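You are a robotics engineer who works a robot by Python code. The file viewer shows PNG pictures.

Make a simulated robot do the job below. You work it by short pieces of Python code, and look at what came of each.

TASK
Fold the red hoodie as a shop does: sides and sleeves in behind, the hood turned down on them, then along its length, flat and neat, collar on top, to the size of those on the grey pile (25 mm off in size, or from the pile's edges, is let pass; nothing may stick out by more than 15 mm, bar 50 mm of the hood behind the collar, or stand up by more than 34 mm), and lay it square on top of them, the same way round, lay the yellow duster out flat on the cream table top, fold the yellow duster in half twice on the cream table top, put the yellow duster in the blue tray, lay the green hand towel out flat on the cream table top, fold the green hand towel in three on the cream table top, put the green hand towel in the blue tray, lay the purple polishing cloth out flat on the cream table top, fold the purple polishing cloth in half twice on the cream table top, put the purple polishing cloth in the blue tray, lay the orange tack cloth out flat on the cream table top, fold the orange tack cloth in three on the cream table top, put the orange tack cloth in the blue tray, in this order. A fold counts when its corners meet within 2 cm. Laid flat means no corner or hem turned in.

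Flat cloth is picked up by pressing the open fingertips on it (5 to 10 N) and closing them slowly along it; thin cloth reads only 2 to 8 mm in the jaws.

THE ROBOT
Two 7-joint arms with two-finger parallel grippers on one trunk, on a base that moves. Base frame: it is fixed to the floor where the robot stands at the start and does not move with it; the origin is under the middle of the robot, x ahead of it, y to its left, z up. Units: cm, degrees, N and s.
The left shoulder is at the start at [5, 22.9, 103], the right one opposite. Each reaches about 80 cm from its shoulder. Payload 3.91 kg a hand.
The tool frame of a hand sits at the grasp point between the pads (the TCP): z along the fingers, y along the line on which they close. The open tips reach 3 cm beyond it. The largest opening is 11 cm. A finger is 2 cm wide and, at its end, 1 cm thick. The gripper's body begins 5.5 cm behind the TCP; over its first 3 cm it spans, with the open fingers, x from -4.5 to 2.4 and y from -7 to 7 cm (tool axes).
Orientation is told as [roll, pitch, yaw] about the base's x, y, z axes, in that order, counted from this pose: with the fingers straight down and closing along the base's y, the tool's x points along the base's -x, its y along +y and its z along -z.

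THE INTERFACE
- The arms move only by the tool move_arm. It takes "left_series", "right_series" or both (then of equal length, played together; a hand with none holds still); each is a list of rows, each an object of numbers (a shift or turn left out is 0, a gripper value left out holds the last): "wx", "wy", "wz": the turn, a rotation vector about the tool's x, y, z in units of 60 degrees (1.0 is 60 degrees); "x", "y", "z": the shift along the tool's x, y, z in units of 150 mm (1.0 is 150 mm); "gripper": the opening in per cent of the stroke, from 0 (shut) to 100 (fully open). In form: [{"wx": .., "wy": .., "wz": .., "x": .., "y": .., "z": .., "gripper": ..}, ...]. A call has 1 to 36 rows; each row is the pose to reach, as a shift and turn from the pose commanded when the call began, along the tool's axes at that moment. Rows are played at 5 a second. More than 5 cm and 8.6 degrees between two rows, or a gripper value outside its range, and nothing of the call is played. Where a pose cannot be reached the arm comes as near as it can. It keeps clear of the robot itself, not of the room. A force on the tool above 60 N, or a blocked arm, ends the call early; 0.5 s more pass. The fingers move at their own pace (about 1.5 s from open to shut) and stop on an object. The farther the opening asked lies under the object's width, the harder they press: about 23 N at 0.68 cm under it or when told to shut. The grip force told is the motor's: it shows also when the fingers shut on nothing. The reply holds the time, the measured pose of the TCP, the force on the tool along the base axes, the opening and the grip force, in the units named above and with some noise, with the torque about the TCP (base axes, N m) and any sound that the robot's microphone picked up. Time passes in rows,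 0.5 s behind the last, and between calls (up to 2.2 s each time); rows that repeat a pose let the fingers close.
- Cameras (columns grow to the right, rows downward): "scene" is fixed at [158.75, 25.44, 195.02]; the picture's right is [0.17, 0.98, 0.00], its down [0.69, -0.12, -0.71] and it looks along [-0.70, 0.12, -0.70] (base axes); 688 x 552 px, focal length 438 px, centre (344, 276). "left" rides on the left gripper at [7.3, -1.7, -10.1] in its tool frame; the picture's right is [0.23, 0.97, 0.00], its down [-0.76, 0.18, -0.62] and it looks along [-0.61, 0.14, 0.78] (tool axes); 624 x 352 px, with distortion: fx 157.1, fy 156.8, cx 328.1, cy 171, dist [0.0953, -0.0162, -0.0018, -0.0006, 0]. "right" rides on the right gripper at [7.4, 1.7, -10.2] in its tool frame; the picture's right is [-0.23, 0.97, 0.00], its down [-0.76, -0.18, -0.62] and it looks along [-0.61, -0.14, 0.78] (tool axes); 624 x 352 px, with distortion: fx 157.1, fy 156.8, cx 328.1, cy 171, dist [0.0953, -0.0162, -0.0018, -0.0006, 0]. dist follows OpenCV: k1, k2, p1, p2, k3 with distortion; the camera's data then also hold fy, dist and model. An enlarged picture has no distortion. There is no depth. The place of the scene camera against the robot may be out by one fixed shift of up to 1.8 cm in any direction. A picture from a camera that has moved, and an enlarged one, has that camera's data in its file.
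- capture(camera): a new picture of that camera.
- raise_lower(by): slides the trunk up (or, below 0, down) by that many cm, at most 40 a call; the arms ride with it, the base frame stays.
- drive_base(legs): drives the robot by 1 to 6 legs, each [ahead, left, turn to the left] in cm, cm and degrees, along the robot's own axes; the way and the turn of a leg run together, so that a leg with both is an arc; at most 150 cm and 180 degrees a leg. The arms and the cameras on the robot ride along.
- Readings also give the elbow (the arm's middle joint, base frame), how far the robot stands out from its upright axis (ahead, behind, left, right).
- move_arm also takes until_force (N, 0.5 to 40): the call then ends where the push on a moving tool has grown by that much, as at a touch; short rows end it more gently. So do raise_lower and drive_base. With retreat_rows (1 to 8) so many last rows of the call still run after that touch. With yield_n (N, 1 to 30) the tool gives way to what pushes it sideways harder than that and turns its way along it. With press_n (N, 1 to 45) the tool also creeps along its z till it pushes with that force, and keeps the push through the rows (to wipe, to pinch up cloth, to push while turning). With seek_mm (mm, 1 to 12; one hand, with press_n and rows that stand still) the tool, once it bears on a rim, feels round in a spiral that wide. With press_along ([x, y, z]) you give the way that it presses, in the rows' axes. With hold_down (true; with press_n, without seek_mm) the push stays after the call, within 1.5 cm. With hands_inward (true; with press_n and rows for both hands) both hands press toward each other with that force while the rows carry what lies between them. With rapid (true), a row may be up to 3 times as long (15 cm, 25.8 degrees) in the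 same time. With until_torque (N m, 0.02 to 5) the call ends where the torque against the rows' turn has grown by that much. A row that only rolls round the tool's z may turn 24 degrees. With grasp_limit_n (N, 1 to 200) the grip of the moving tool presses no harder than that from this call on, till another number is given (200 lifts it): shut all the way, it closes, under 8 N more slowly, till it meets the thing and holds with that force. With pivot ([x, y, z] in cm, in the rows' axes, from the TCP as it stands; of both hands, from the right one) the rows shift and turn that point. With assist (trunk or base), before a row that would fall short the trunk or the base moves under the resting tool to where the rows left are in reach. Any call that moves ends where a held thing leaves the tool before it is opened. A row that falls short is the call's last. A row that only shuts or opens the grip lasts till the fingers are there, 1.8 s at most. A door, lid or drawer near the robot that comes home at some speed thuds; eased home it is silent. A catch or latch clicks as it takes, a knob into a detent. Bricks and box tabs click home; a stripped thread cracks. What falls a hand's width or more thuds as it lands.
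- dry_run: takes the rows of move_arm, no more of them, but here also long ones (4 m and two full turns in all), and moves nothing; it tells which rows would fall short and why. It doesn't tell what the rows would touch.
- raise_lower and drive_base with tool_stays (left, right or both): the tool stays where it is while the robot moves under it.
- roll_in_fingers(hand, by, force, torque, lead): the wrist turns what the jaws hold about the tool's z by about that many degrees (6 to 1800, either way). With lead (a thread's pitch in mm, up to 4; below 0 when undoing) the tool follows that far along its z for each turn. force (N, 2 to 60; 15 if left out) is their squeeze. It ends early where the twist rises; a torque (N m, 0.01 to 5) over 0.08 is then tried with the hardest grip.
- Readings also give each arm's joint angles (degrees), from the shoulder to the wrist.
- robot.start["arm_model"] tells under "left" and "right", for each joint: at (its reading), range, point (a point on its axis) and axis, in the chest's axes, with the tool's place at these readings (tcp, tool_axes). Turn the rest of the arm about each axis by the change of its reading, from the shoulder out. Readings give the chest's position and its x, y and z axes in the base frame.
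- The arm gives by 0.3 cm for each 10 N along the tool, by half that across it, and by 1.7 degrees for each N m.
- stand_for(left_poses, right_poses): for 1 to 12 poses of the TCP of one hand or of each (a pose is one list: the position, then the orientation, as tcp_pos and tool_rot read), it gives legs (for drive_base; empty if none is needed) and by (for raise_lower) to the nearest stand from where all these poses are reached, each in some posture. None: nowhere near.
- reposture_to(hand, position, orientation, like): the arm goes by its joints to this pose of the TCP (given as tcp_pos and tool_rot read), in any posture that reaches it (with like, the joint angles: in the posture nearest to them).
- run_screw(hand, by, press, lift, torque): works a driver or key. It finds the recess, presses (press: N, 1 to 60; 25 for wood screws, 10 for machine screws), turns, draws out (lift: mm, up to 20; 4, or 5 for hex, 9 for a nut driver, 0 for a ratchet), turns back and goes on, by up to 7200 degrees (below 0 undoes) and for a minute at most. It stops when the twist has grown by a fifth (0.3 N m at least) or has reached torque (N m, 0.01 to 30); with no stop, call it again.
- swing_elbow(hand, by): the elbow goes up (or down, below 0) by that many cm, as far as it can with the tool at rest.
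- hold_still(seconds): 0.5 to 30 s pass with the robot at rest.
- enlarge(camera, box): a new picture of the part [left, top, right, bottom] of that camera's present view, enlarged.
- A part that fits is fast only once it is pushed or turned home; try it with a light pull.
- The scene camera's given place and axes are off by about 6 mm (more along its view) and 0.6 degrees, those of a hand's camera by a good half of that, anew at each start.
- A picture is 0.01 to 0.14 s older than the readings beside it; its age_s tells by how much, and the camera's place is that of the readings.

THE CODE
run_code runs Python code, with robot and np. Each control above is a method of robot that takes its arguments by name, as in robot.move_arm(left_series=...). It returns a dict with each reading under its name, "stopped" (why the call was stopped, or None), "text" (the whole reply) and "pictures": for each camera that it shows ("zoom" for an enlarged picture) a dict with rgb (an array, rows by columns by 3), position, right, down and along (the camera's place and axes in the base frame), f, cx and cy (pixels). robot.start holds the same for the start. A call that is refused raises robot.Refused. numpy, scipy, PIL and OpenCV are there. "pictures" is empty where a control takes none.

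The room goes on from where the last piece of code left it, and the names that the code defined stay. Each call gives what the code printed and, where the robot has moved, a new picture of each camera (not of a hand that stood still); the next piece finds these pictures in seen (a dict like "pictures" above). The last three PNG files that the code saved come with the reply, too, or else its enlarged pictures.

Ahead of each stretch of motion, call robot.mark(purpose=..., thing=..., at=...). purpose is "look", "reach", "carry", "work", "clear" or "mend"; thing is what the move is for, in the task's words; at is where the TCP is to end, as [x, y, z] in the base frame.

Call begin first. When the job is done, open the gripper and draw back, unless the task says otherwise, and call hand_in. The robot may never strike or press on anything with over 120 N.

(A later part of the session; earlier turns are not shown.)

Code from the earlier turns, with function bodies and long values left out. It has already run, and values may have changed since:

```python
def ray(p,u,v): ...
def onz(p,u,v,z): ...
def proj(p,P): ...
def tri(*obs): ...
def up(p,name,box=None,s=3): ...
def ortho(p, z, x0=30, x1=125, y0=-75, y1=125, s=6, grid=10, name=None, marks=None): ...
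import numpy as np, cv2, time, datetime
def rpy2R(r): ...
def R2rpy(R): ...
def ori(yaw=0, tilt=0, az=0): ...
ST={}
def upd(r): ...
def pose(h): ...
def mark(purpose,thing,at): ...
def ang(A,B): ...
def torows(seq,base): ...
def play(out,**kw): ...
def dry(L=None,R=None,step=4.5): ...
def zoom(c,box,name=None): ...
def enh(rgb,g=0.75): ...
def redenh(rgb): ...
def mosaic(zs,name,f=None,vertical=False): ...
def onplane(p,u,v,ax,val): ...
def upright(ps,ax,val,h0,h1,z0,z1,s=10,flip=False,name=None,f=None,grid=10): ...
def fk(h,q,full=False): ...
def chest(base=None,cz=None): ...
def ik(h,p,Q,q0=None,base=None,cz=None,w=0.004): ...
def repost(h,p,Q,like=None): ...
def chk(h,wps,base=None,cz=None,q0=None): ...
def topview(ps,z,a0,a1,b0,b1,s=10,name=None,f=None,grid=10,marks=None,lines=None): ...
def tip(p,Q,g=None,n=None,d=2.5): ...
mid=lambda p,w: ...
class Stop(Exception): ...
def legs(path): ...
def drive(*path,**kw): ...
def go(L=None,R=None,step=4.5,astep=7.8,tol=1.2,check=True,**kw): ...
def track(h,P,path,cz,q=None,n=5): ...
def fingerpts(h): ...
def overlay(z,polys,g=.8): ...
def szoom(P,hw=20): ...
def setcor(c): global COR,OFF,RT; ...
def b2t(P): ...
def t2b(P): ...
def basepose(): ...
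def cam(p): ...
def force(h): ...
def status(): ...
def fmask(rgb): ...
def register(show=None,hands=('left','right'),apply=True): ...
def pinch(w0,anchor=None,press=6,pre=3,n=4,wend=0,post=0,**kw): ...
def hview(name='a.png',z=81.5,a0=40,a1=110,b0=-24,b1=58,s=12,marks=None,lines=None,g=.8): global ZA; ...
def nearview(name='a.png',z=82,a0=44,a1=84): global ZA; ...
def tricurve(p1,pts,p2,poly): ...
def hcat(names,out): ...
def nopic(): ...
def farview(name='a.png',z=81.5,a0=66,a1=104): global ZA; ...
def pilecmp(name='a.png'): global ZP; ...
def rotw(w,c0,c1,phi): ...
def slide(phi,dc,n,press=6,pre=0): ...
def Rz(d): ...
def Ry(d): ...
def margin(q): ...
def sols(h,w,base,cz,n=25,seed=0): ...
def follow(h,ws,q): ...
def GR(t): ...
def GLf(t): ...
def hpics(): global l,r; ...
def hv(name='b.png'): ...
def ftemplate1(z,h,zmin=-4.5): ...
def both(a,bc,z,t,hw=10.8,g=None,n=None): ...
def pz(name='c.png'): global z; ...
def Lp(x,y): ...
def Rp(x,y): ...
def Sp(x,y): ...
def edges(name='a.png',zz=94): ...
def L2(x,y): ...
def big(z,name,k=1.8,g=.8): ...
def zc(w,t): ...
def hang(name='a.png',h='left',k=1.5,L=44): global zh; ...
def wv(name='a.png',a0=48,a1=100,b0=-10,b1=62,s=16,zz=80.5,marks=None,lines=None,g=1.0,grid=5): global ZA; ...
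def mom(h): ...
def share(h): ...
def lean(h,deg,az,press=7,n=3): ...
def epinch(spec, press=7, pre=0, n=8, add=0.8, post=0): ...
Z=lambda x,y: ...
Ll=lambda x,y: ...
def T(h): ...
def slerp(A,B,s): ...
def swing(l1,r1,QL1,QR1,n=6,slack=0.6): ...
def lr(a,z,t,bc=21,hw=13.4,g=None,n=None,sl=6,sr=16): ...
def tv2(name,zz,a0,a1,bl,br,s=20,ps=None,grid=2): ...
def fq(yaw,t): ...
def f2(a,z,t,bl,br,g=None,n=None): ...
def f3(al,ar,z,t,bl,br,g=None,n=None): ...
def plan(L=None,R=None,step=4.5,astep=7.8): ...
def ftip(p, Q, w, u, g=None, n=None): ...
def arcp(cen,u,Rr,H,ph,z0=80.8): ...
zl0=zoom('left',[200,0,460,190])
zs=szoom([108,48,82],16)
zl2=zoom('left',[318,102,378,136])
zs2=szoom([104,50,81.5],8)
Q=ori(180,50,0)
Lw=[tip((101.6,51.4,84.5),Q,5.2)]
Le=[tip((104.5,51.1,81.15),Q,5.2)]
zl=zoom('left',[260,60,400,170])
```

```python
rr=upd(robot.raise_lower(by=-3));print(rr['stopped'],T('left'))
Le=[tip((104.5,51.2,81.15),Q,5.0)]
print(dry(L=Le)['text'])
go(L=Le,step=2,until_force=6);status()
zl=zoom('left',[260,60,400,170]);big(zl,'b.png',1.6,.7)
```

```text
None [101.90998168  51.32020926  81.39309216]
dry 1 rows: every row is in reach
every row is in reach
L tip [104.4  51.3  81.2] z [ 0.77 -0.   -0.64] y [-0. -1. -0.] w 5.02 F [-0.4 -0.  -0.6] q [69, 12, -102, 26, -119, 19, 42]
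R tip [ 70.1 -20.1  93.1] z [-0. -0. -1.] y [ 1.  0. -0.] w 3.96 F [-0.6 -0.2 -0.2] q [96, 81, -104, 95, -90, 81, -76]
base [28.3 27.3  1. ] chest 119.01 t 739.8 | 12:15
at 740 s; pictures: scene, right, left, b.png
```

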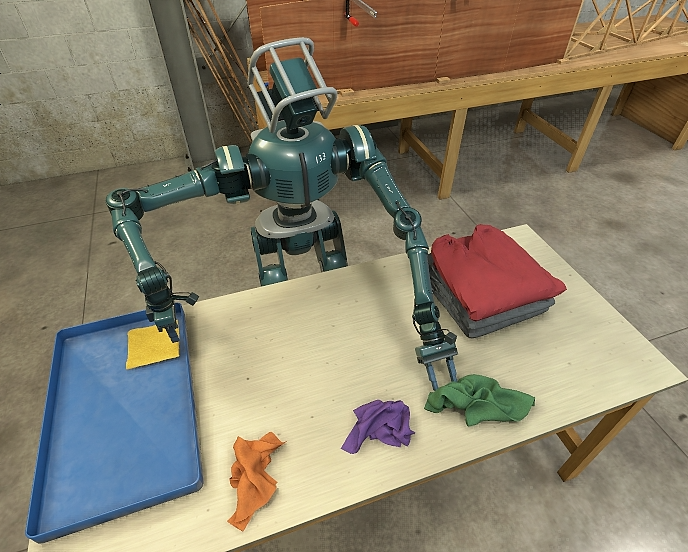

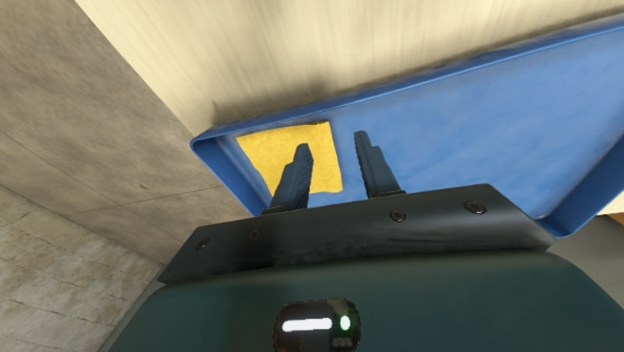

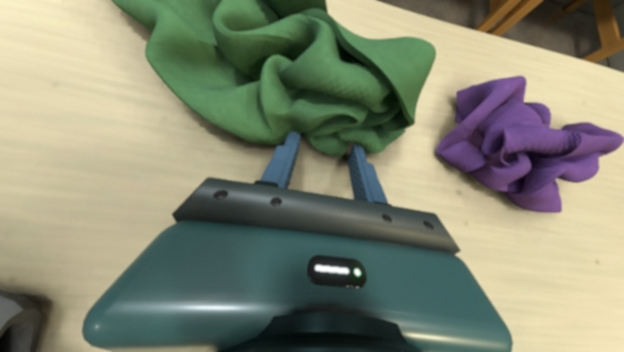

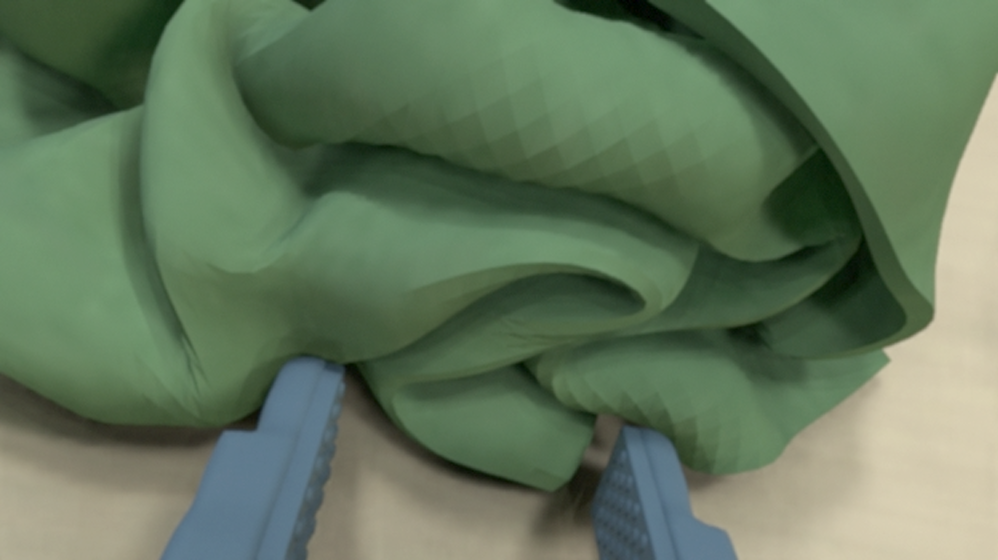

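```python
d=Q.T@np.array([0,0,-1.]);f=Q.T@np.array([0.4,0,0])/15
rows=[dict(x=float(f[0]),y=float(f[1]),z=float(f[2]),gripper=float(w/11*100)) for w in (5,5,5,5,4.2,3.4,2.6,1.8,1,0,0,0)]
rr=upd(robot.move_arm(left_series=rows,press_n=4,press_along=[float(x) for x in d]));status()
mark('work','green hand towel',[78,33,130])
go(L=[tip((102,51.2,86),ori(180,48,0),0)],step=3);status()
zl=zoom('left',[260,60,400,170]);big(zl,'b.png',1.6,.7)
```

```text
L tip [104.9  51.2  81.1] z [ 0.77 -0.   -0.64] y [-0. -1.  0.] w 0.44 F [-2.2  1.1  4.9] q [68, 9, -100, 19, -111, 17, 32]
R tip [ 69.8 -20.   93.2] z [-0. -0. -1.] y [ 1.  0. -0.] w 3.96 F [-0.5 -0.4  0.1] q [96, 81, -104, 95, -90, 81, -76]
base [28.3 27.3  1. ] chest 119.02 t 743.8 | 12:15
L tip [101.8  51.1  85.7] z [ 0.74 -0.   -0.67] y [ 0. -1.  0.] w 0.37 F [-0.  -1.   0.4] q [77, 25, -105, 52, -131, 30, 59]
R tip [ 69.9 -20.   93. ] z [-0. -0. -1.] y [ 1.  0. -0.] w 3.96 F [-0.1 -0.2 -0.3] q [96, 81, -104, 95, -90, 81, -76]
base [28.3 27.3  1. ] chest 119.02 t 744.6 | 12:16
at 745 s; pictures: scene, left, b.png
```

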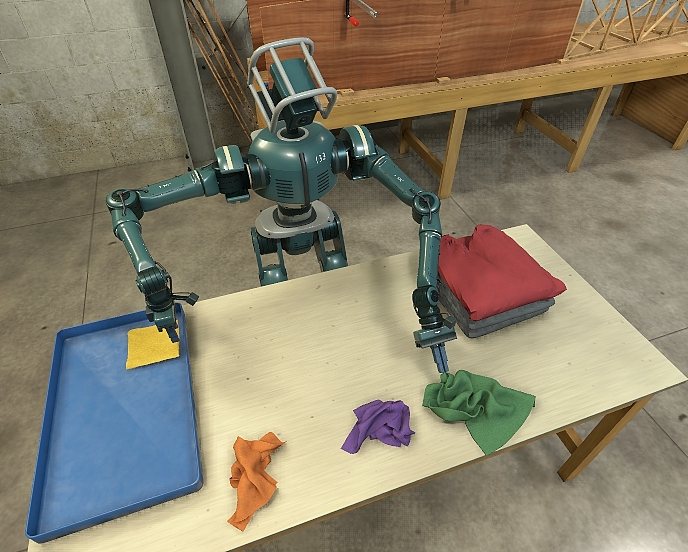

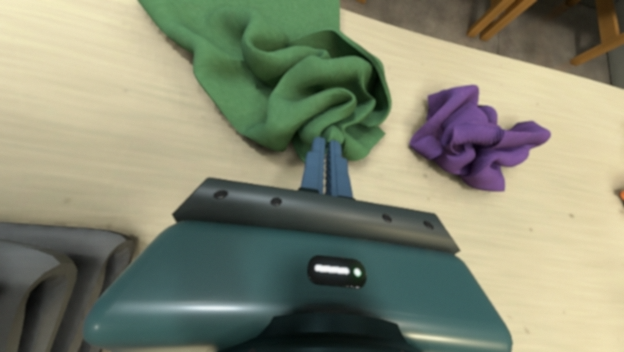

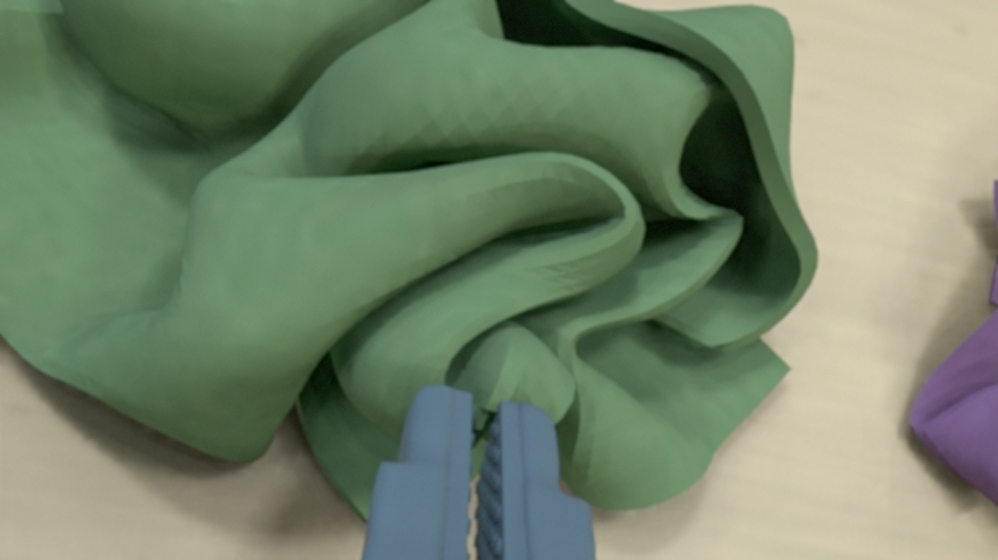

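```python
Lw=[tip((101,51,96),ori(180,45,0)),tip((99,50,110),ori(170,45,0)),tip((95,48,123),ori(155,45,-10)),tip((89,44,133),ori(140,45,-20)),tip((82,38,135),ori(125,45,-30))]
Rw=[tip((70,-14,98),ori(-95,10,60)),tip((69,-5,103),ori(-102,30,60)),tip((68,3,107),ori(-110,50,60)),tip((68,9,109),ori(-116,64,60)),tip((68,14,110),ori(-120,72,60))]
chk('left',Lw);chk('right',Rw);print(dry(L=Lw,R=Rw)['text'])
```

```text
l [99. 51. 98.] [  88   32 -103   66 -121   43   52] err 0.0 elbow [ 60.  65. 118.]
l [ 97.  50. 112.] [ 102   35  -99   74 -111   57   37] err 0.0 elbow [ 59.  67. 124.]
l [ 93.  48. 125.] [113  37 -91  76 -97  67  16] err 0.0 elbow [ 57.  68. 129.]
l [ 87.  45. 135.] [122  35 -85  75 -87  77   3] err 0.0 elbow [ 55.  67. 133.]
l [ 80.  39. 137.] [125  35 -80  85 -82  80   1] err 0.0 elbow [ 55.  67. 134.]
r [ 70. -14. 100.] [ 100   84 -100  104  -83   82  -65] err 0.0 elbow [ 39. -26. 120.]
r [ 68.  -6. 105.] [103  90 -98 117 -71  69 -53] err 0.0 elbow [ 36. -26. 119.]
r [ 67.   1. 109.] [103  95 -99 128 -63  50 -44] err 0.0 elbow [ 34. -27. 119.]
r [ 67.   7. 110.] [ 101   93 -102  134  -59   31  -40] err 0.0 elbow [ 35. -27. 119.]
r [ 67.  12. 111.] [  99   87 -105  139  -67   15  -29] err 0.0 elbow [ 38. -26. 119.]
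dry 17 rows: every row is in reach
every row is in reach
at 746 s; pictures: scene
```

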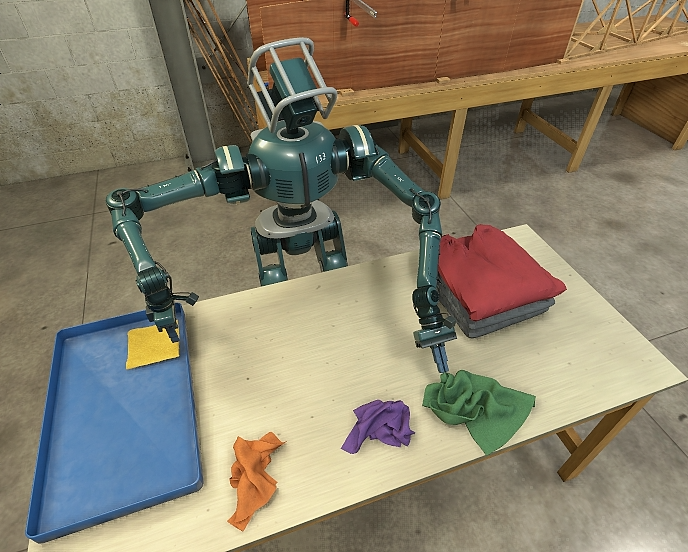

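```python
Lw=[tip((101,51,96),ori(180,45,0)),tip((99,50.5,110),ori(175,45,0)),tip((96,49.5,123),ori(165,45,-5)),tip((91,47,134),ori(155,45,-10))]
Rw=[tip((70,-14,98),ori(-95,10,60)),tip((70,-5,103),ori(-102,30,55)),tip((71,5,108),ori(-112,50,55)),tip((73,16,112),ori(-122,68,55))]
go(L=Lw,R=Rw,step=4);status()
hang('a.png','left',1.6,56)
```

```text
L tip [ 91.   47.1 133.9] z [ 0.7  -0.13 -0.71] y [-0.35 -0.92 -0.18] w 0.36 F [-0.3 -0.4 -0.8] q [124, 32, -88, 68, -90, 78, 12]
R tip [ 73.2  16.1 112.2] z [ 0.53  0.76 -0.37] y [ 0.83 -0.56  0.05] w 3.96 F [ 0.9 -0.5 -0.7] q [98, 75, -96, 132, -94, 22, 4]
base [28.3 27.3  1. ] chest 119.02 t 749.2 | 12:16
at 750 s; pictures: scene, right, left, a.png
```

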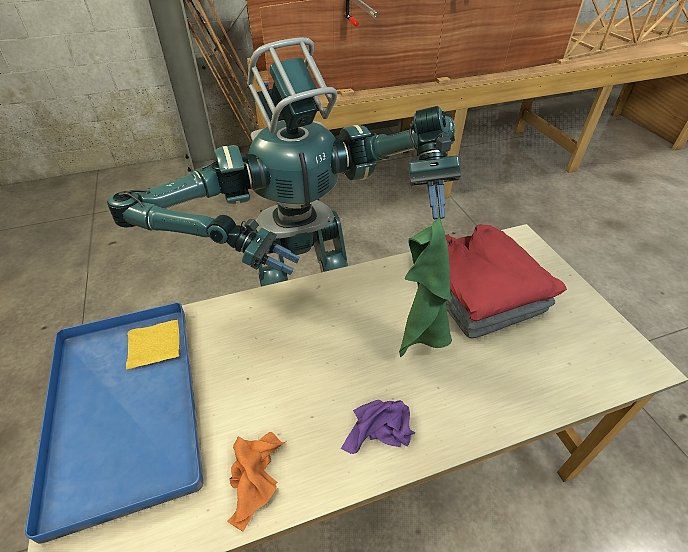

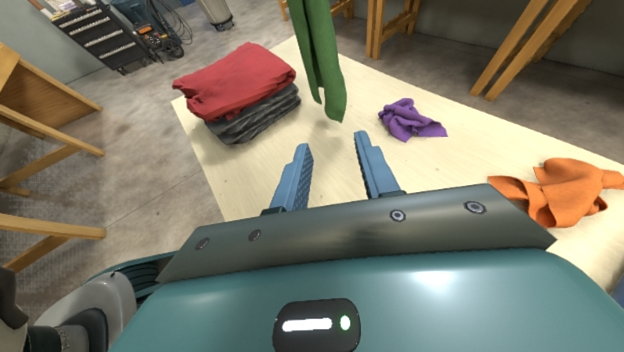

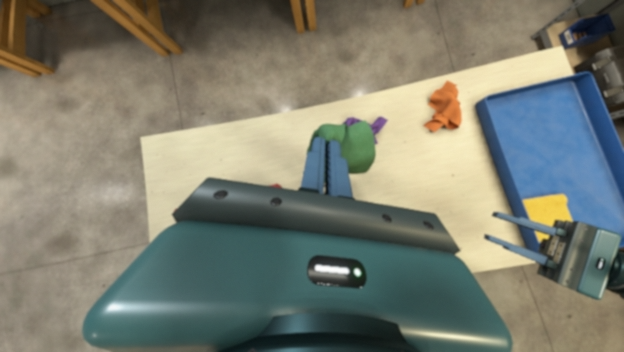

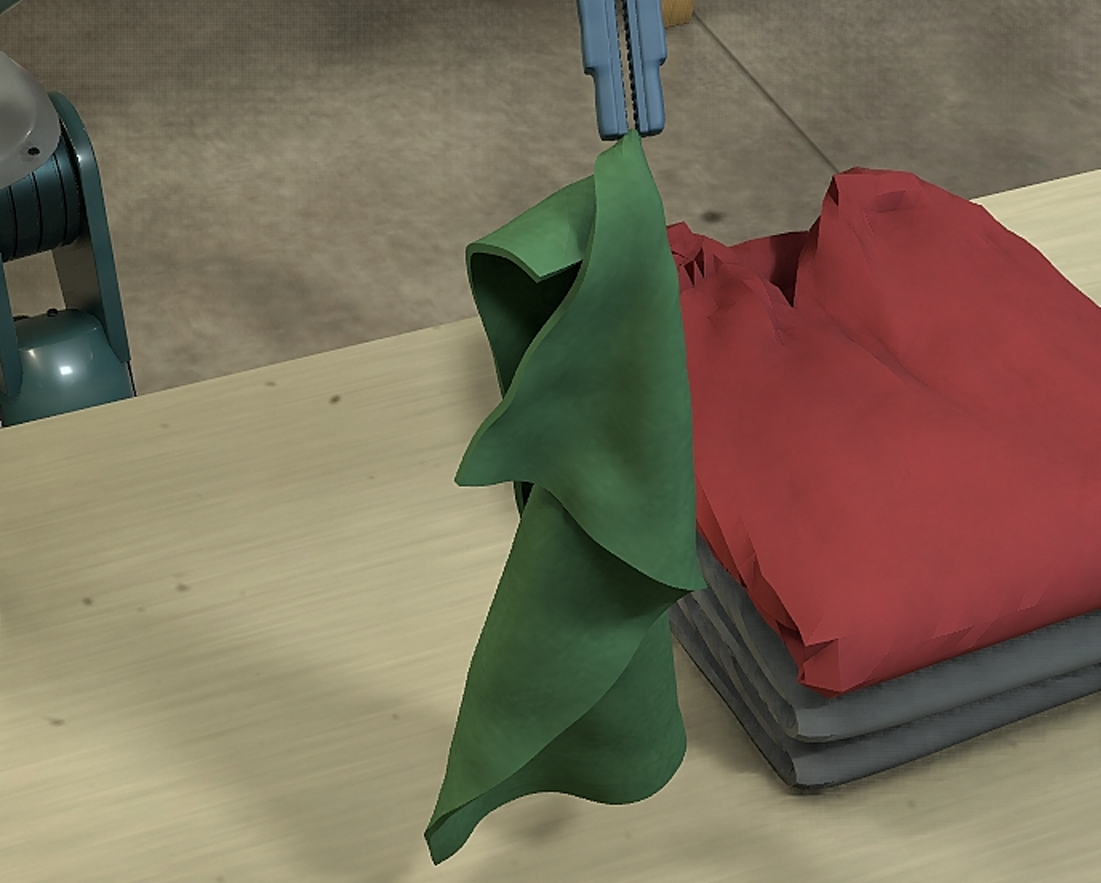

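```python
for i in range(2): hang('a.png','left',1.6,56)
zl=zoom('left',[290,105,400,190]);big(zl,'b.png',1.6,.7)
zr=zoom('right',[230,0,410,130]);big(zr,'c.png',1.4,.7)
print(ST['time_s'] if 'time_s' in ST else '')
```

```text
749.2
at 756 s; pictures: a.png, b.png, c.png
```

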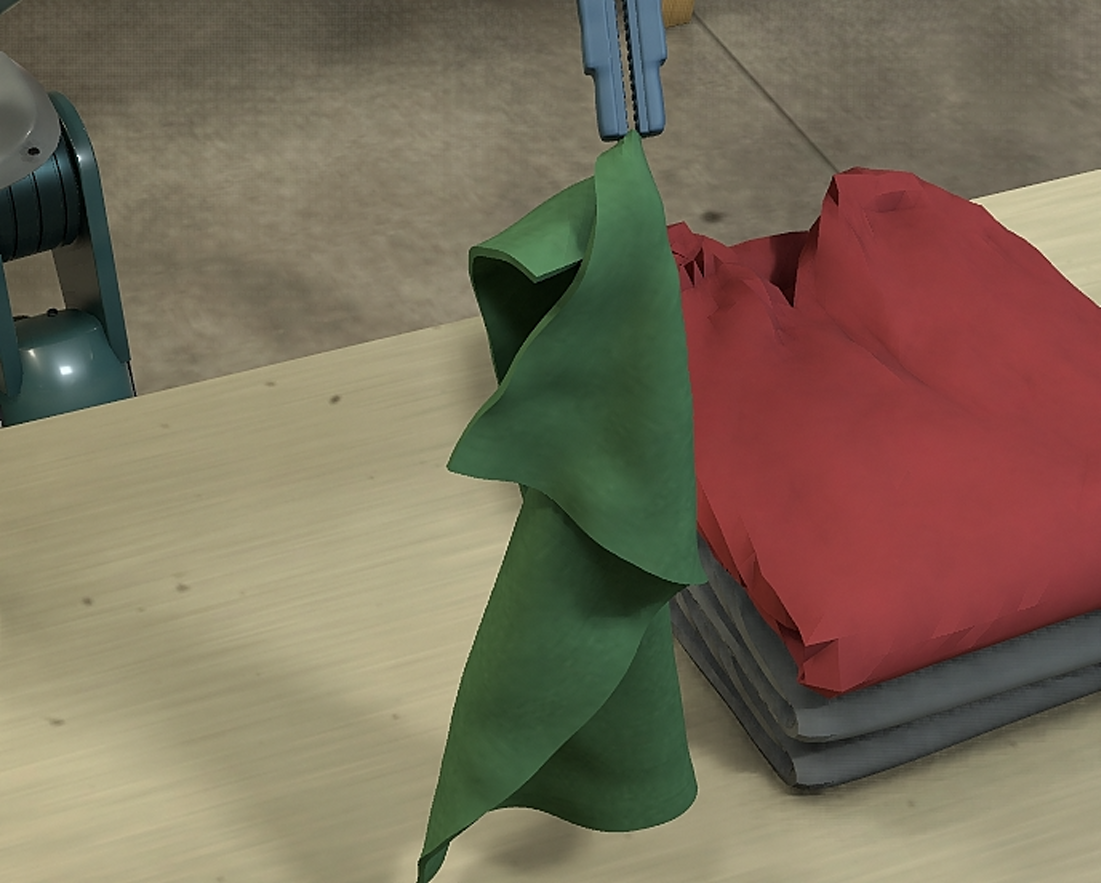

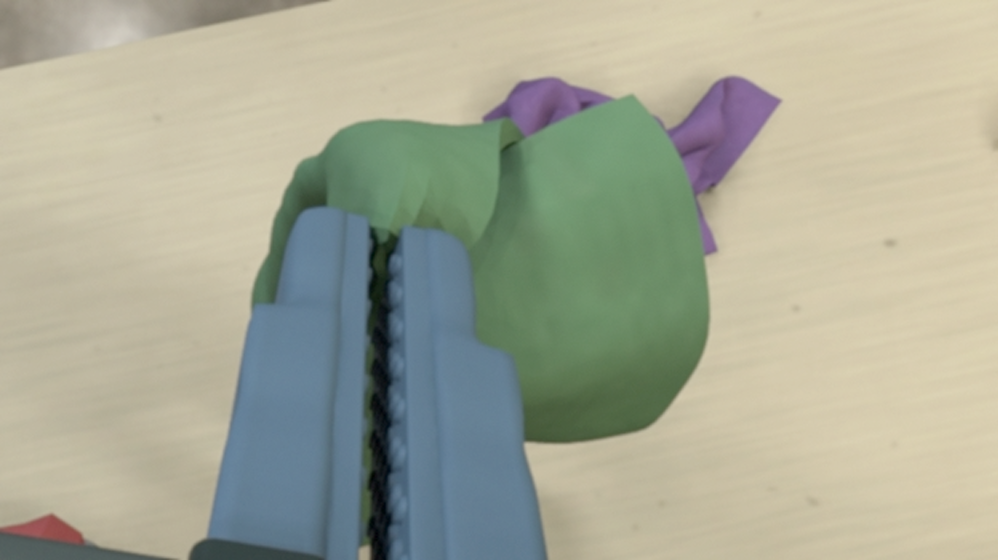

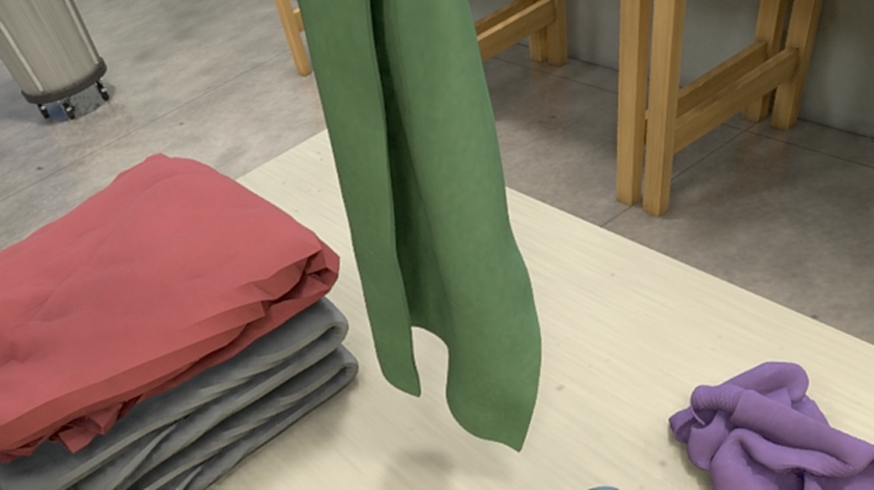

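```python
P=T('left')
c1=tri((zh,535/1.6,278/1.6),(zl,632/1.6,96/1.6));c2=tri((zh,447/1.6,468/1.6),(zl,510/1.6,119/1.6));c3=tri((zh,421/1.6,886/1.6),(zr,519/1.4,451/1.4))
for c in(c1,c2,c3): print(c,np.linalg.norm(c[0]-P))
```

```text
(array([ 94.39833312,  41.83873141, 129.89554526]), [0.18, 0.18]) 7.451606094361894
(array([ 96.76198208,  40.34423538, 121.05154852]), [2.62, 2.62]) 15.628074510853926
(array([93.09946679, 41.38949377, 84.66946351]), [0.09, 0.09]) 49.60032638036847
at 756 s; pictures: none, as the robot has not moved
```

```python
mark('reach','green hand towel',[82,32,118])
Lw=[tip((83,38,134),ori(130,45,-25))]
Rw=[tip((74,17,118),ori(-118,82,62),4.2)]
chk('left',Lw);chk('right',Rw);print(dry(L=Lw,R=Rw)['text'])
go(L=Lw,R=Rw,step=2.5,astep=5);status()
for i in range(3): hang('a.png','left',1.6,30)
zr=zoom('right',[220,0,440,160]);big(zr,'c.png',1.6,.7)
hang('a.png','left',1.6,30)
```

```text
l [ 81.  39. 136.] [125  34 -83  86 -84  79   6] err 0.0 elbow [ 55.  66. 135.]
r [ 73.  15. 118.] [ 79  74 -74 127 -58  17 -31] err 0.0 elbow [ 45. -25. 118.]
dry 3 rows: every row is in reach
every row is in reach
L tip [ 83.1  38.1 134.3] z [ 0.64 -0.3  -0.71] y [-0.65 -0.69 -0.3 ] w 0.31 F [-0.3 -0.3 -1.3] q [126, 33, -84, 84, -83, 78, 5]
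R tip [ 73.8  16.8 117.9] z [ 0.47  0.87 -0.14] y [ 0.88 -0.47 -0.  ] w 4.2 F [ 0.5 -0.1  0.1] q [86, 75, -81, 126, -53, 15, -35]
base [28.3 27.3  1. ] chest 118.81 t 758.1 | 12:18
at 763 s; pictures: scene, right, left, c.png, a.png
```

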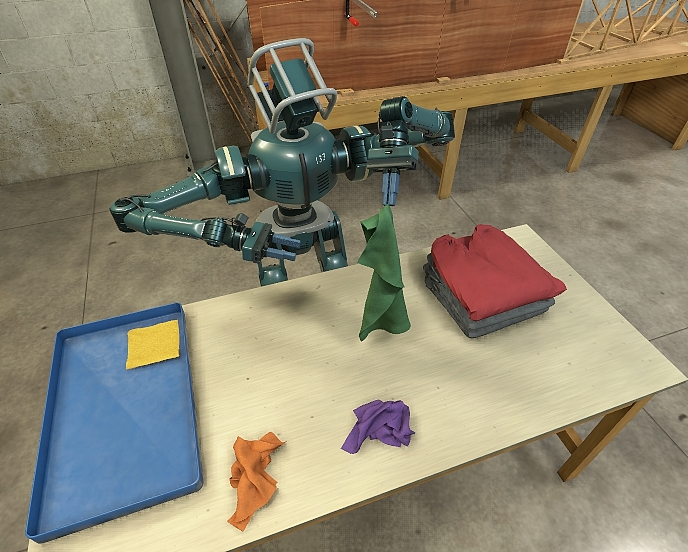

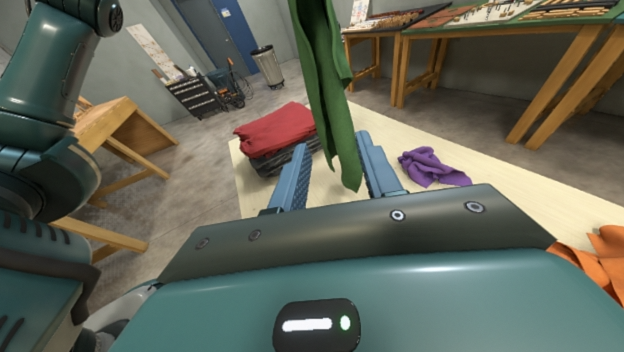

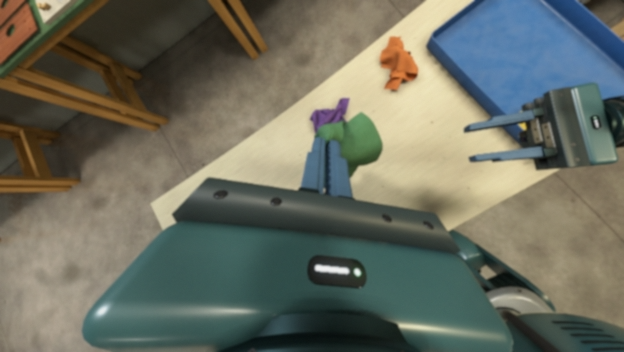

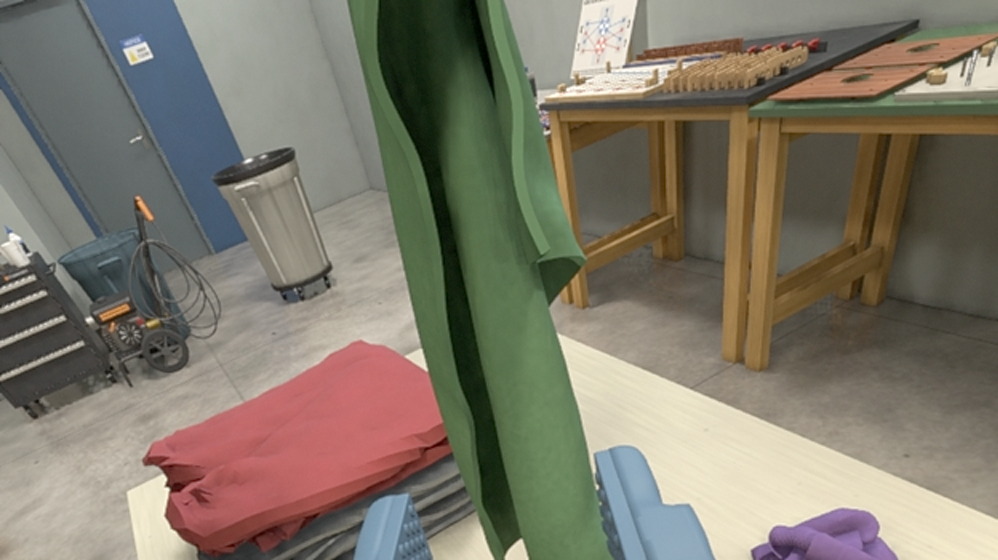

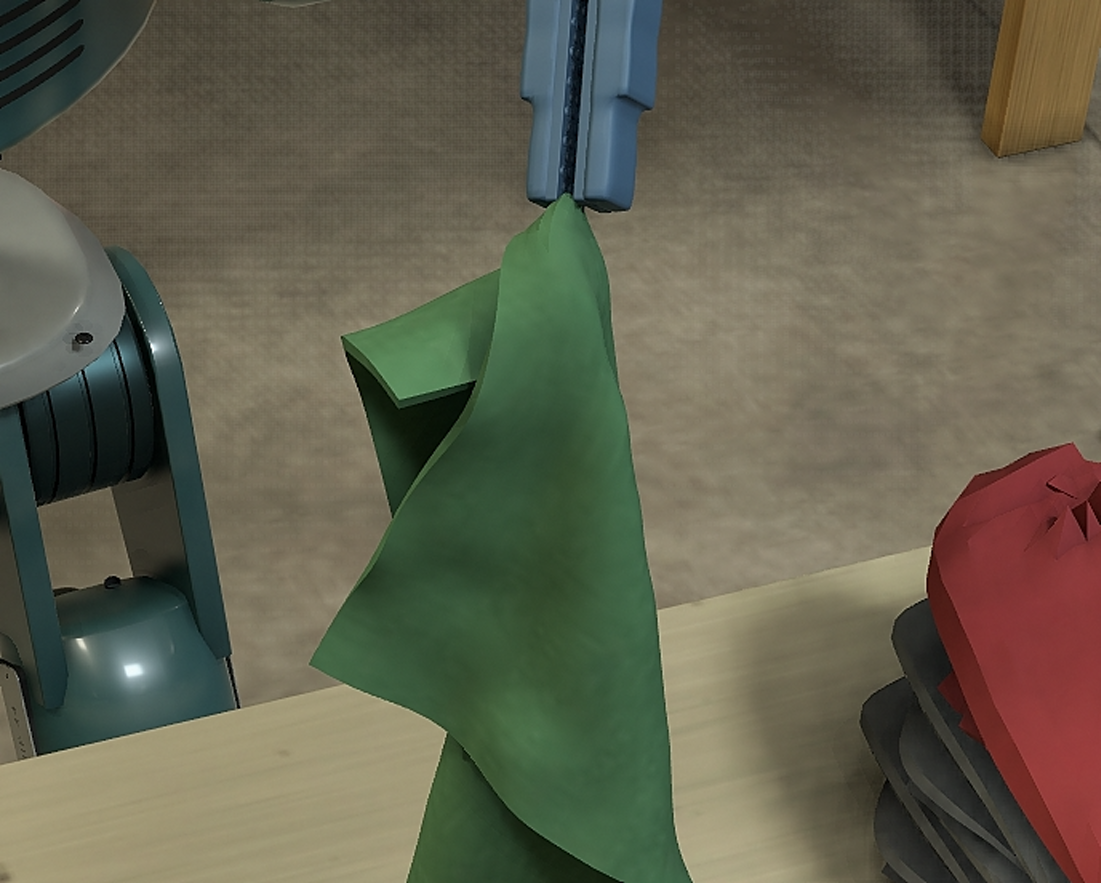

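```python
c2=tri((zh,311/1.6,663/1.6),(zr,536/1.6,260/1.6));print(c2,np.linalg.norm(c2[0]-T('left')))
print(tri((zh,445/1.6,728/1.6),(zr,584/1.6,260/1.6)),tri((zh,395/1.6,515/1.6),(zr,517/1.6,150/1.6)))
```

```text
(array([ 83.46124412,  30.06315101, 118.48913353]), [0.34, 0.34]) 17.729101118148083
(array([ 87.08968765,  32.82945109, 117.19727584]), [1.06, 1.06]) (array([ 83.87513483,  32.26645892, 122.83591433]), [1.42, 1.42])
at 763 s; pictures: none, as the robot has not moved
```

```python
Q=ori(-112,82,68);zz=Q[:,2]
G=np.array([83.7,30.1,118.9])+2.4*zz
go(R=[tip(G-7*zz,Q,4.2),tip(G,Q,4.2)],step=3.2)
zr=zoom('right',[260,60,400,170]);big(zr,'c.png',1.4,.7)
go(R=[(None,None,0,4)]);status()
hang('a.png','left',1.4,30)
zr=zoom('right',[260,60,400,170]);big(zr,'b.png',1.4,.7)
```

```text
L tip [ 83.1  38.1 134.2] z [ 0.64 -0.3  -0.71] y [-0.65 -0.69 -0.3 ] w 0.31 F [-0.4  0.3 -1. ] q [126, 33, -84, 84, -84, 78, 5]
R tip [ 84.5  32.3 118.7] z [ 0.37  0.92 -0.14] y [ 0.93 -0.37 -0.  ] w 0.33 F [-0.3  0.5  0.8] q [90, 38, -85, 96, -55, 15, -35]
base [28.3 27.3  1. ] chest 119.02 t 769.6 | 12:19
at 770 s; pictures: scene, right, c.png, a.png, b.png
```

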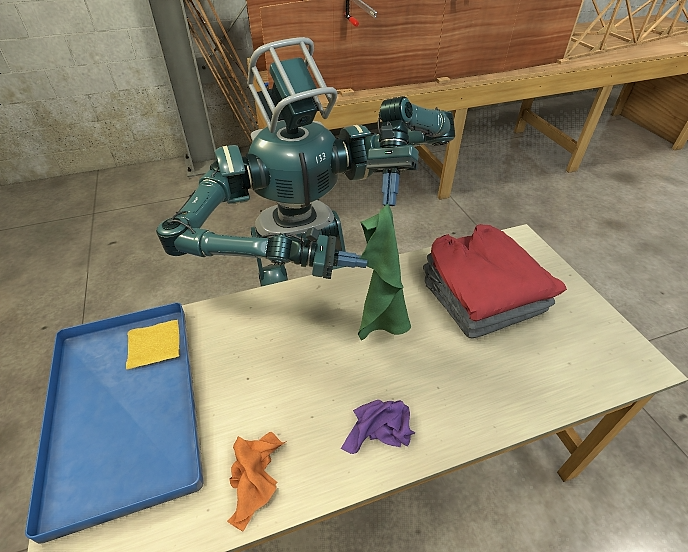

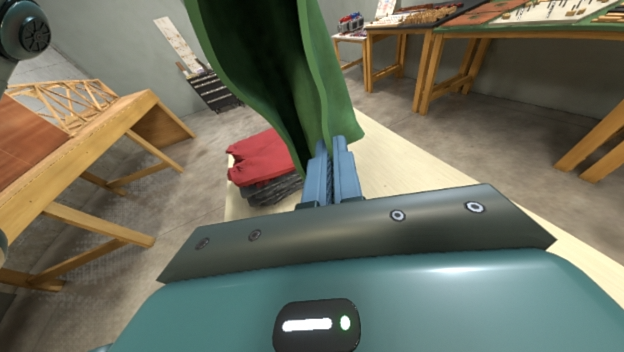

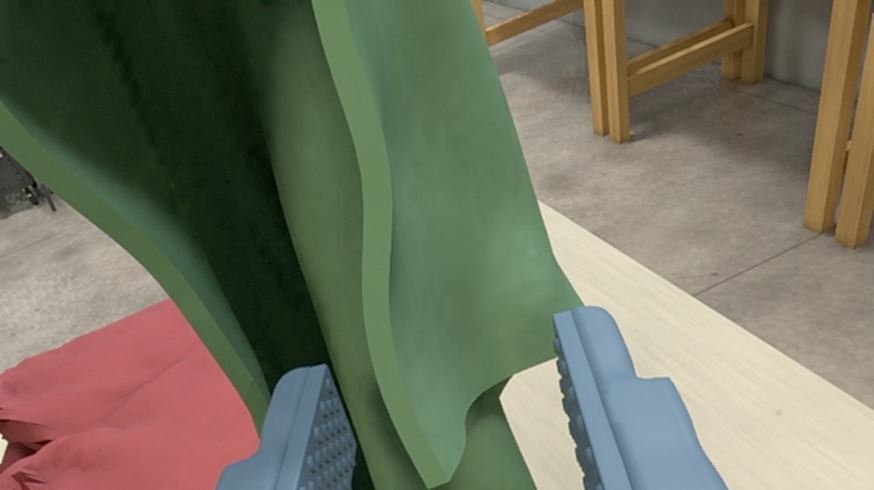

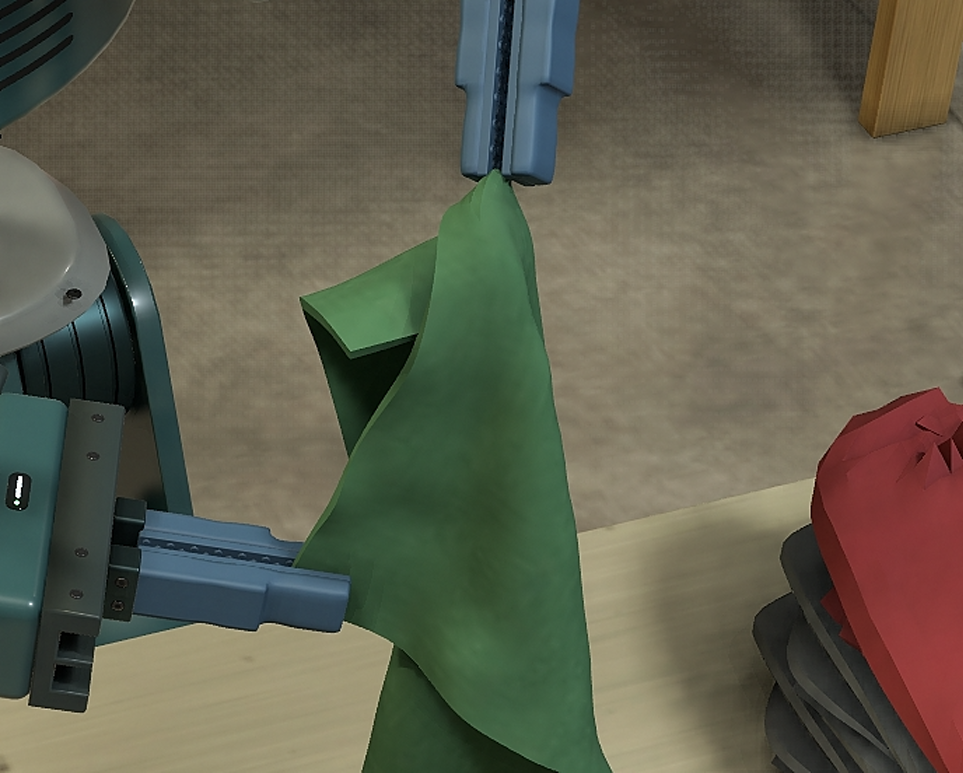

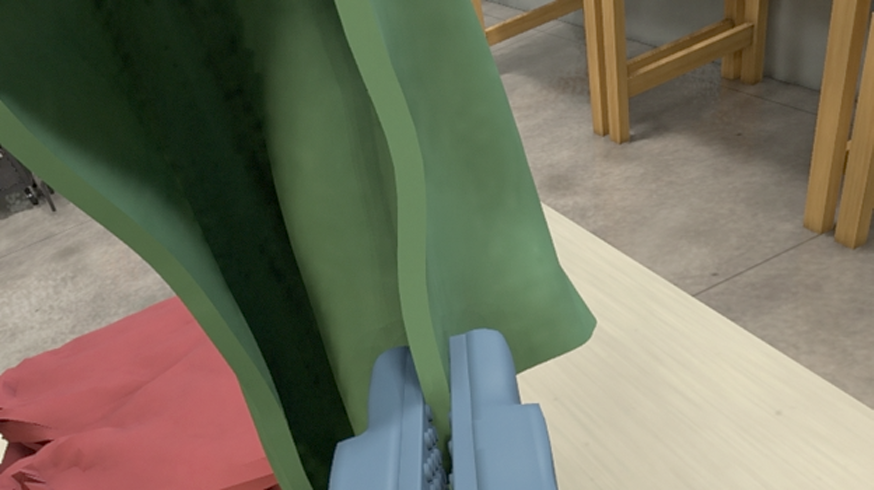

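```python
mark('work','green hand towel',[82,22,140])
Rw=[tip((83.5,27,122),ori(-114,72,64)),tip((82.5,22,128),ori(-116,62,60)),tip((82,21,134),ori(-118,54,56)),tip((82,22,138),ori(-120,50,52)),tip((82,22,138.3),ori(-120,50,52)),tip((82,22,138.5),ori(-120,50,52))]
Lw=[tip((83,39,133),ori(127,50,-35)),tip((82.5,38,130),ori(124,56,-45)),tip((82,35.5,127),ori(120,62,-55)),tip((82,33,126),ori(118,66,-60)),tip((81,35,124.5),ori(117,68,-62),4.2,3),tip((75.5,43,112),ori(115,80,-65),4.2)]
chk('left',Lw);chk('right',Rw);print(dry(L=Lw,R=Rw)['text'])
```

```text
l [ 81.  40. 135.] [121  41 -81  90 -81  71   3] err 0.0 elbow [ 54.  69. 132.]
l [ 81.  39. 131.] [114  47 -79  97 -79  60   1] err 0.0 elbow [ 53.  72. 129.]
l [ 81.  37. 128.] [106  49 -77 101 -75  50  -5] err 0.0 elbow [ 54.  73. 125.]
l [ 81.  35. 127.] [101  47 -76 101 -72  45  -8] err 0.0 elbow [ 55.  72. 124.]
l [ 80.  37. 125.] [ 97  52 -74 104 -68  43 -13] err 0.0 elbow [ 53.  74. 122.]
l [ 74.  45. 112.] [ 57  73 -58 116 -37  29 -63] err 0.0 elbow [ 42.  80. 114.]
r [ 82.  25. 123.] [106  45 -94 101 -61  24 -18] err 0.0 elbow [ 57. -15. 126.]
r [ 81.  20. 129.] [119  47 -94  97 -59  43 -14] err 0.0 elbow [ 54. -16. 130.]
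r [ 81.  19. 135.] [128  40 -94  86 -57  59 -11] err 0.0 elbow [ 54. -14. 134.]
r [ 81.  20. 140.] [133  33 -94  77 -57  67  -9] err 0.0 elbow [ 54. -10. 137.]
r [ 81.  20. 140.] [133  33 -94  76 -56  67  -9] err 0.0 elbow [ 54. -10. 138.]
r [ 81.  20. 140.] [133  33 -94  76 -56  67  -9] err 0.0 elbow [ 54. -10. 138.]
dry 14 rows: every row is in reach
every row is in reach
at 770 s; pictures: scene
```

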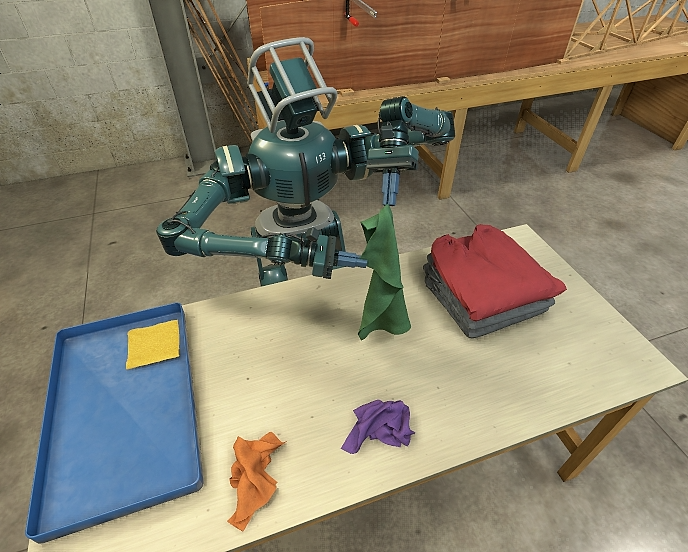

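```python
Lw[4]=tip((82,33,125.8),ori(117,68,-62),4.2,3);Lw[5]=tip((75.5,42,113),ori(115,80,-65),4.2)
go(L=Lw,R=Rw,step=3.2,astep=6);status()
for i in range(3): hang('a.png','right',1.6,56)
zl=zoom('left',[220,0,440,160]);big(zl,'c.png',1.6,.7)
hang('a.png','right',1.6,56)
```

```text
L tip [ 75.7  41.9 113.1] z [ 0.42 -0.89 -0.18] y [-0.91 -0.43 -0.  ] w 4.22 F [ 0.1 -0.6  0.2] q [60, 71, -59, 116, -42, 29, -56]
R tip [ 82.1  21.9 138.4] z [ 0.47  0.61 -0.64] y [ 0.83 -0.54  0.1 ] w 0.33 F [ 0.8  0.2 -0.4] q [136, 32, -98, 74, -52, 66, -12]
base [28.3 27.3  1. ] chest 118.75 t 774.3 | 12:19
at 779 s; pictures: scene, right, left, c.png, a.png
```

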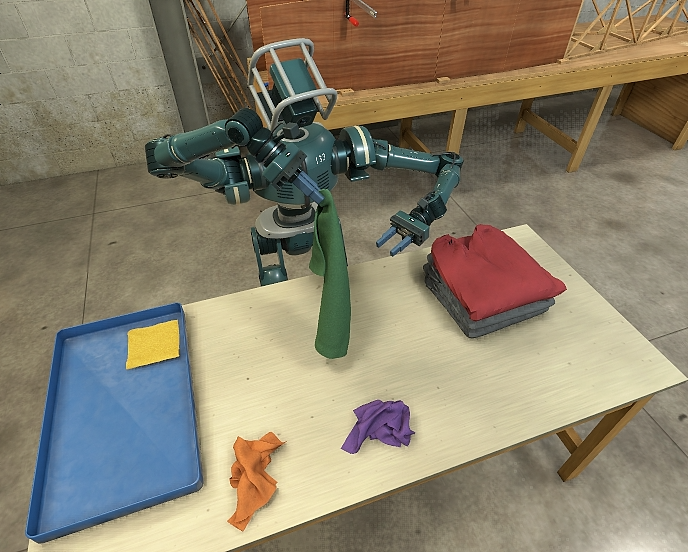

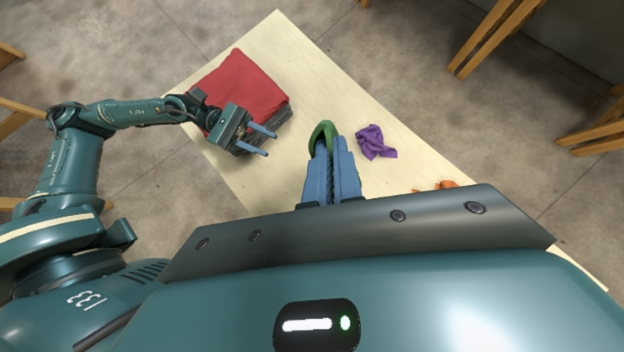

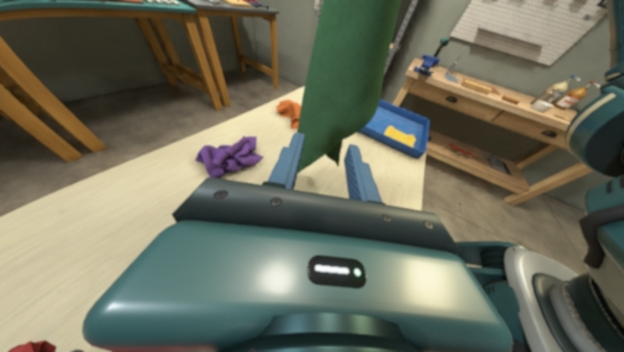

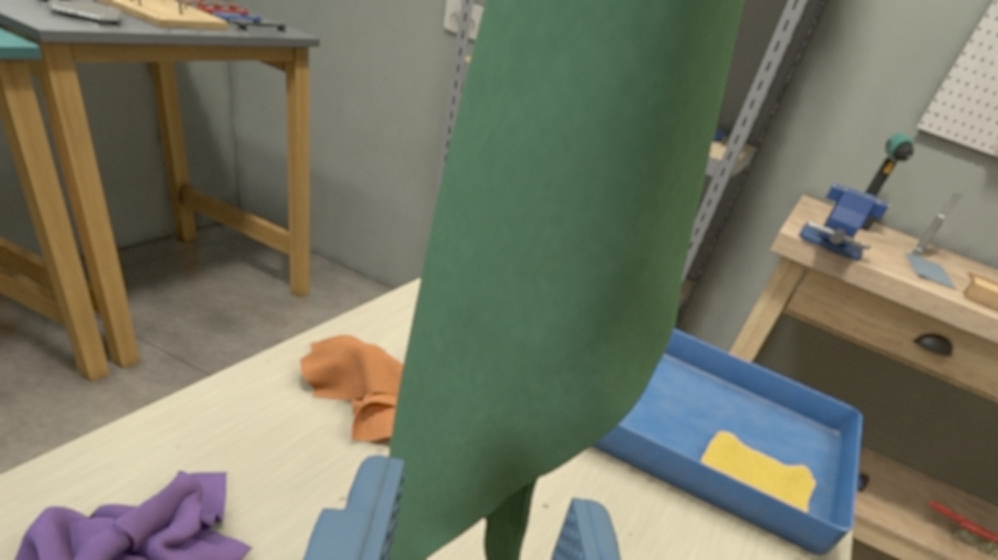

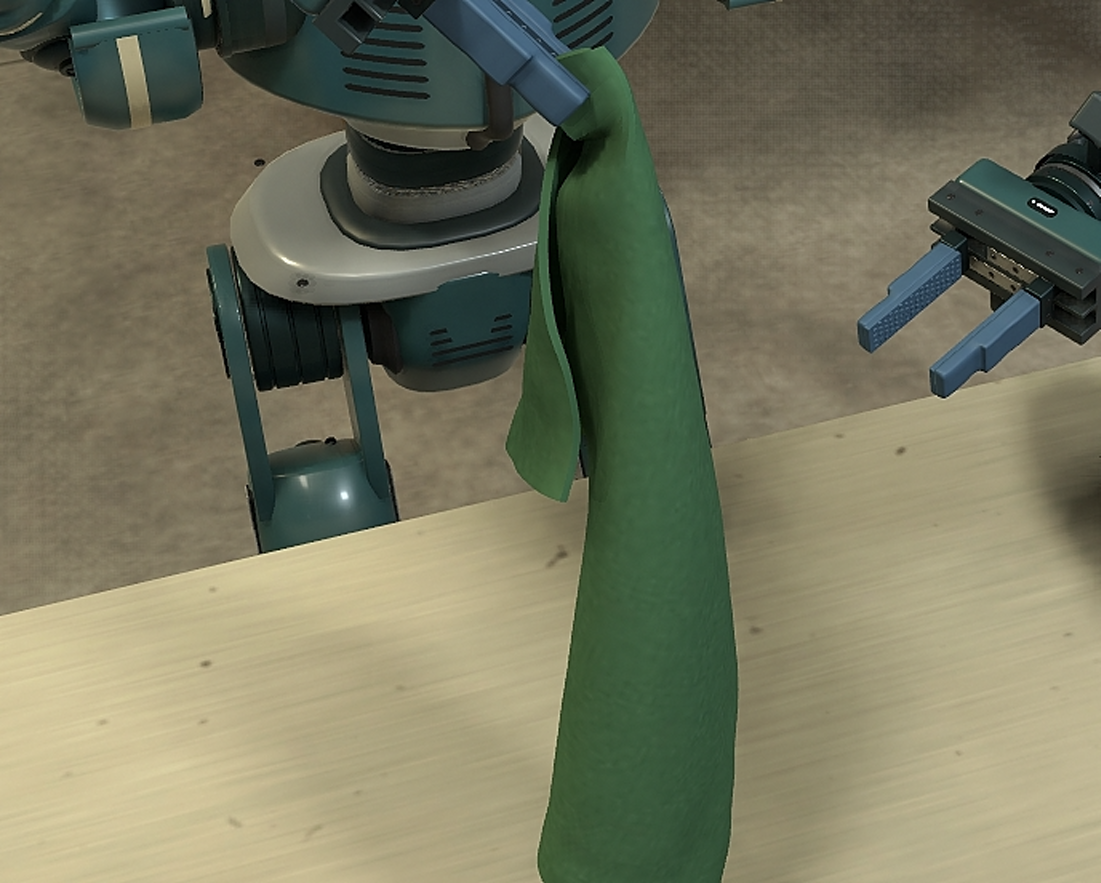

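```python
Rw=[tip((81,22,138),ori(-75,48,50)),tip((80,22,138),ori(-35,45,50)),tip((79,22,138),ori(5,44,50))]
Lw=[tip((77,43,114),ori(110,80,-70),4.2),tip((78,43,114.5),ori(105,80,-75),4.2),tip((79,43,115),ori(102,82,-78),4.2)]
chk('right',Rw);chk('left',Lw);print(dry(L=Lw,R=Rw)['text'])
go(L=Lw,R=Rw,step=3.2,astep=8);status()
for i in range(3): hang('a.png','right',1.6,56)
zl=zoom('left',[220,0,440,160]);big(zl,'c.png',1.6,.7)
hang('a.png','right',1.6,40)
```

```text
r [ 80.  21. 140.] [134  33 -93  77 -58  69 -52] err 0.0 elbow [ 54. -10. 138.]
r [ 79.  21. 140.] [133  32 -89  76 -61  75 -90] err 0.0 elbow [ 54. -10. 137.]
r [ 78.  21. 140.] [ 131   32  -84   78  -64   78 -128] err 0.0 elbow [ 55. -10. 137.]
l [ 76.  45. 114.] [ 60  68 -56 109 -37  39 -62] err 0.0 elbow [ 45.  79. 113.]
l [ 77.  45. 115.] [ 62  64 -55 102 -35  47 -64] err 0.0 elbow [ 47.  78. 113.]
l [ 78.  45. 115.] [ 62  60 -54  97 -33  52 -68] err 0.0 elbow [ 48.  77. 112.]
dry 18 rows: every row is in reach
every row is in reach
L tip [ 79.1  43.1 114.9] z [ 0.21 -0.97 -0.14] y [-0.98 -0.21  0.  ] w 4.22 F [ 0.5  0.1 -1. ] q [62, 59, -54, 95, -33, 53, -68]
R tip [ 78.9  22.2 138.1] z [ 0.45  0.53 -0.72] y [-0.21  0.85  0.49] w 0.27 F [ 1.  -0.4 -0.7] q [130, 31, -84, 76, -64, 79, -128]
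base [28.3 27.3  1. ] chest 118.76 t 787.2 | 12:21
at 791 s; pictures: scene, right, left, c.png, a.png
```

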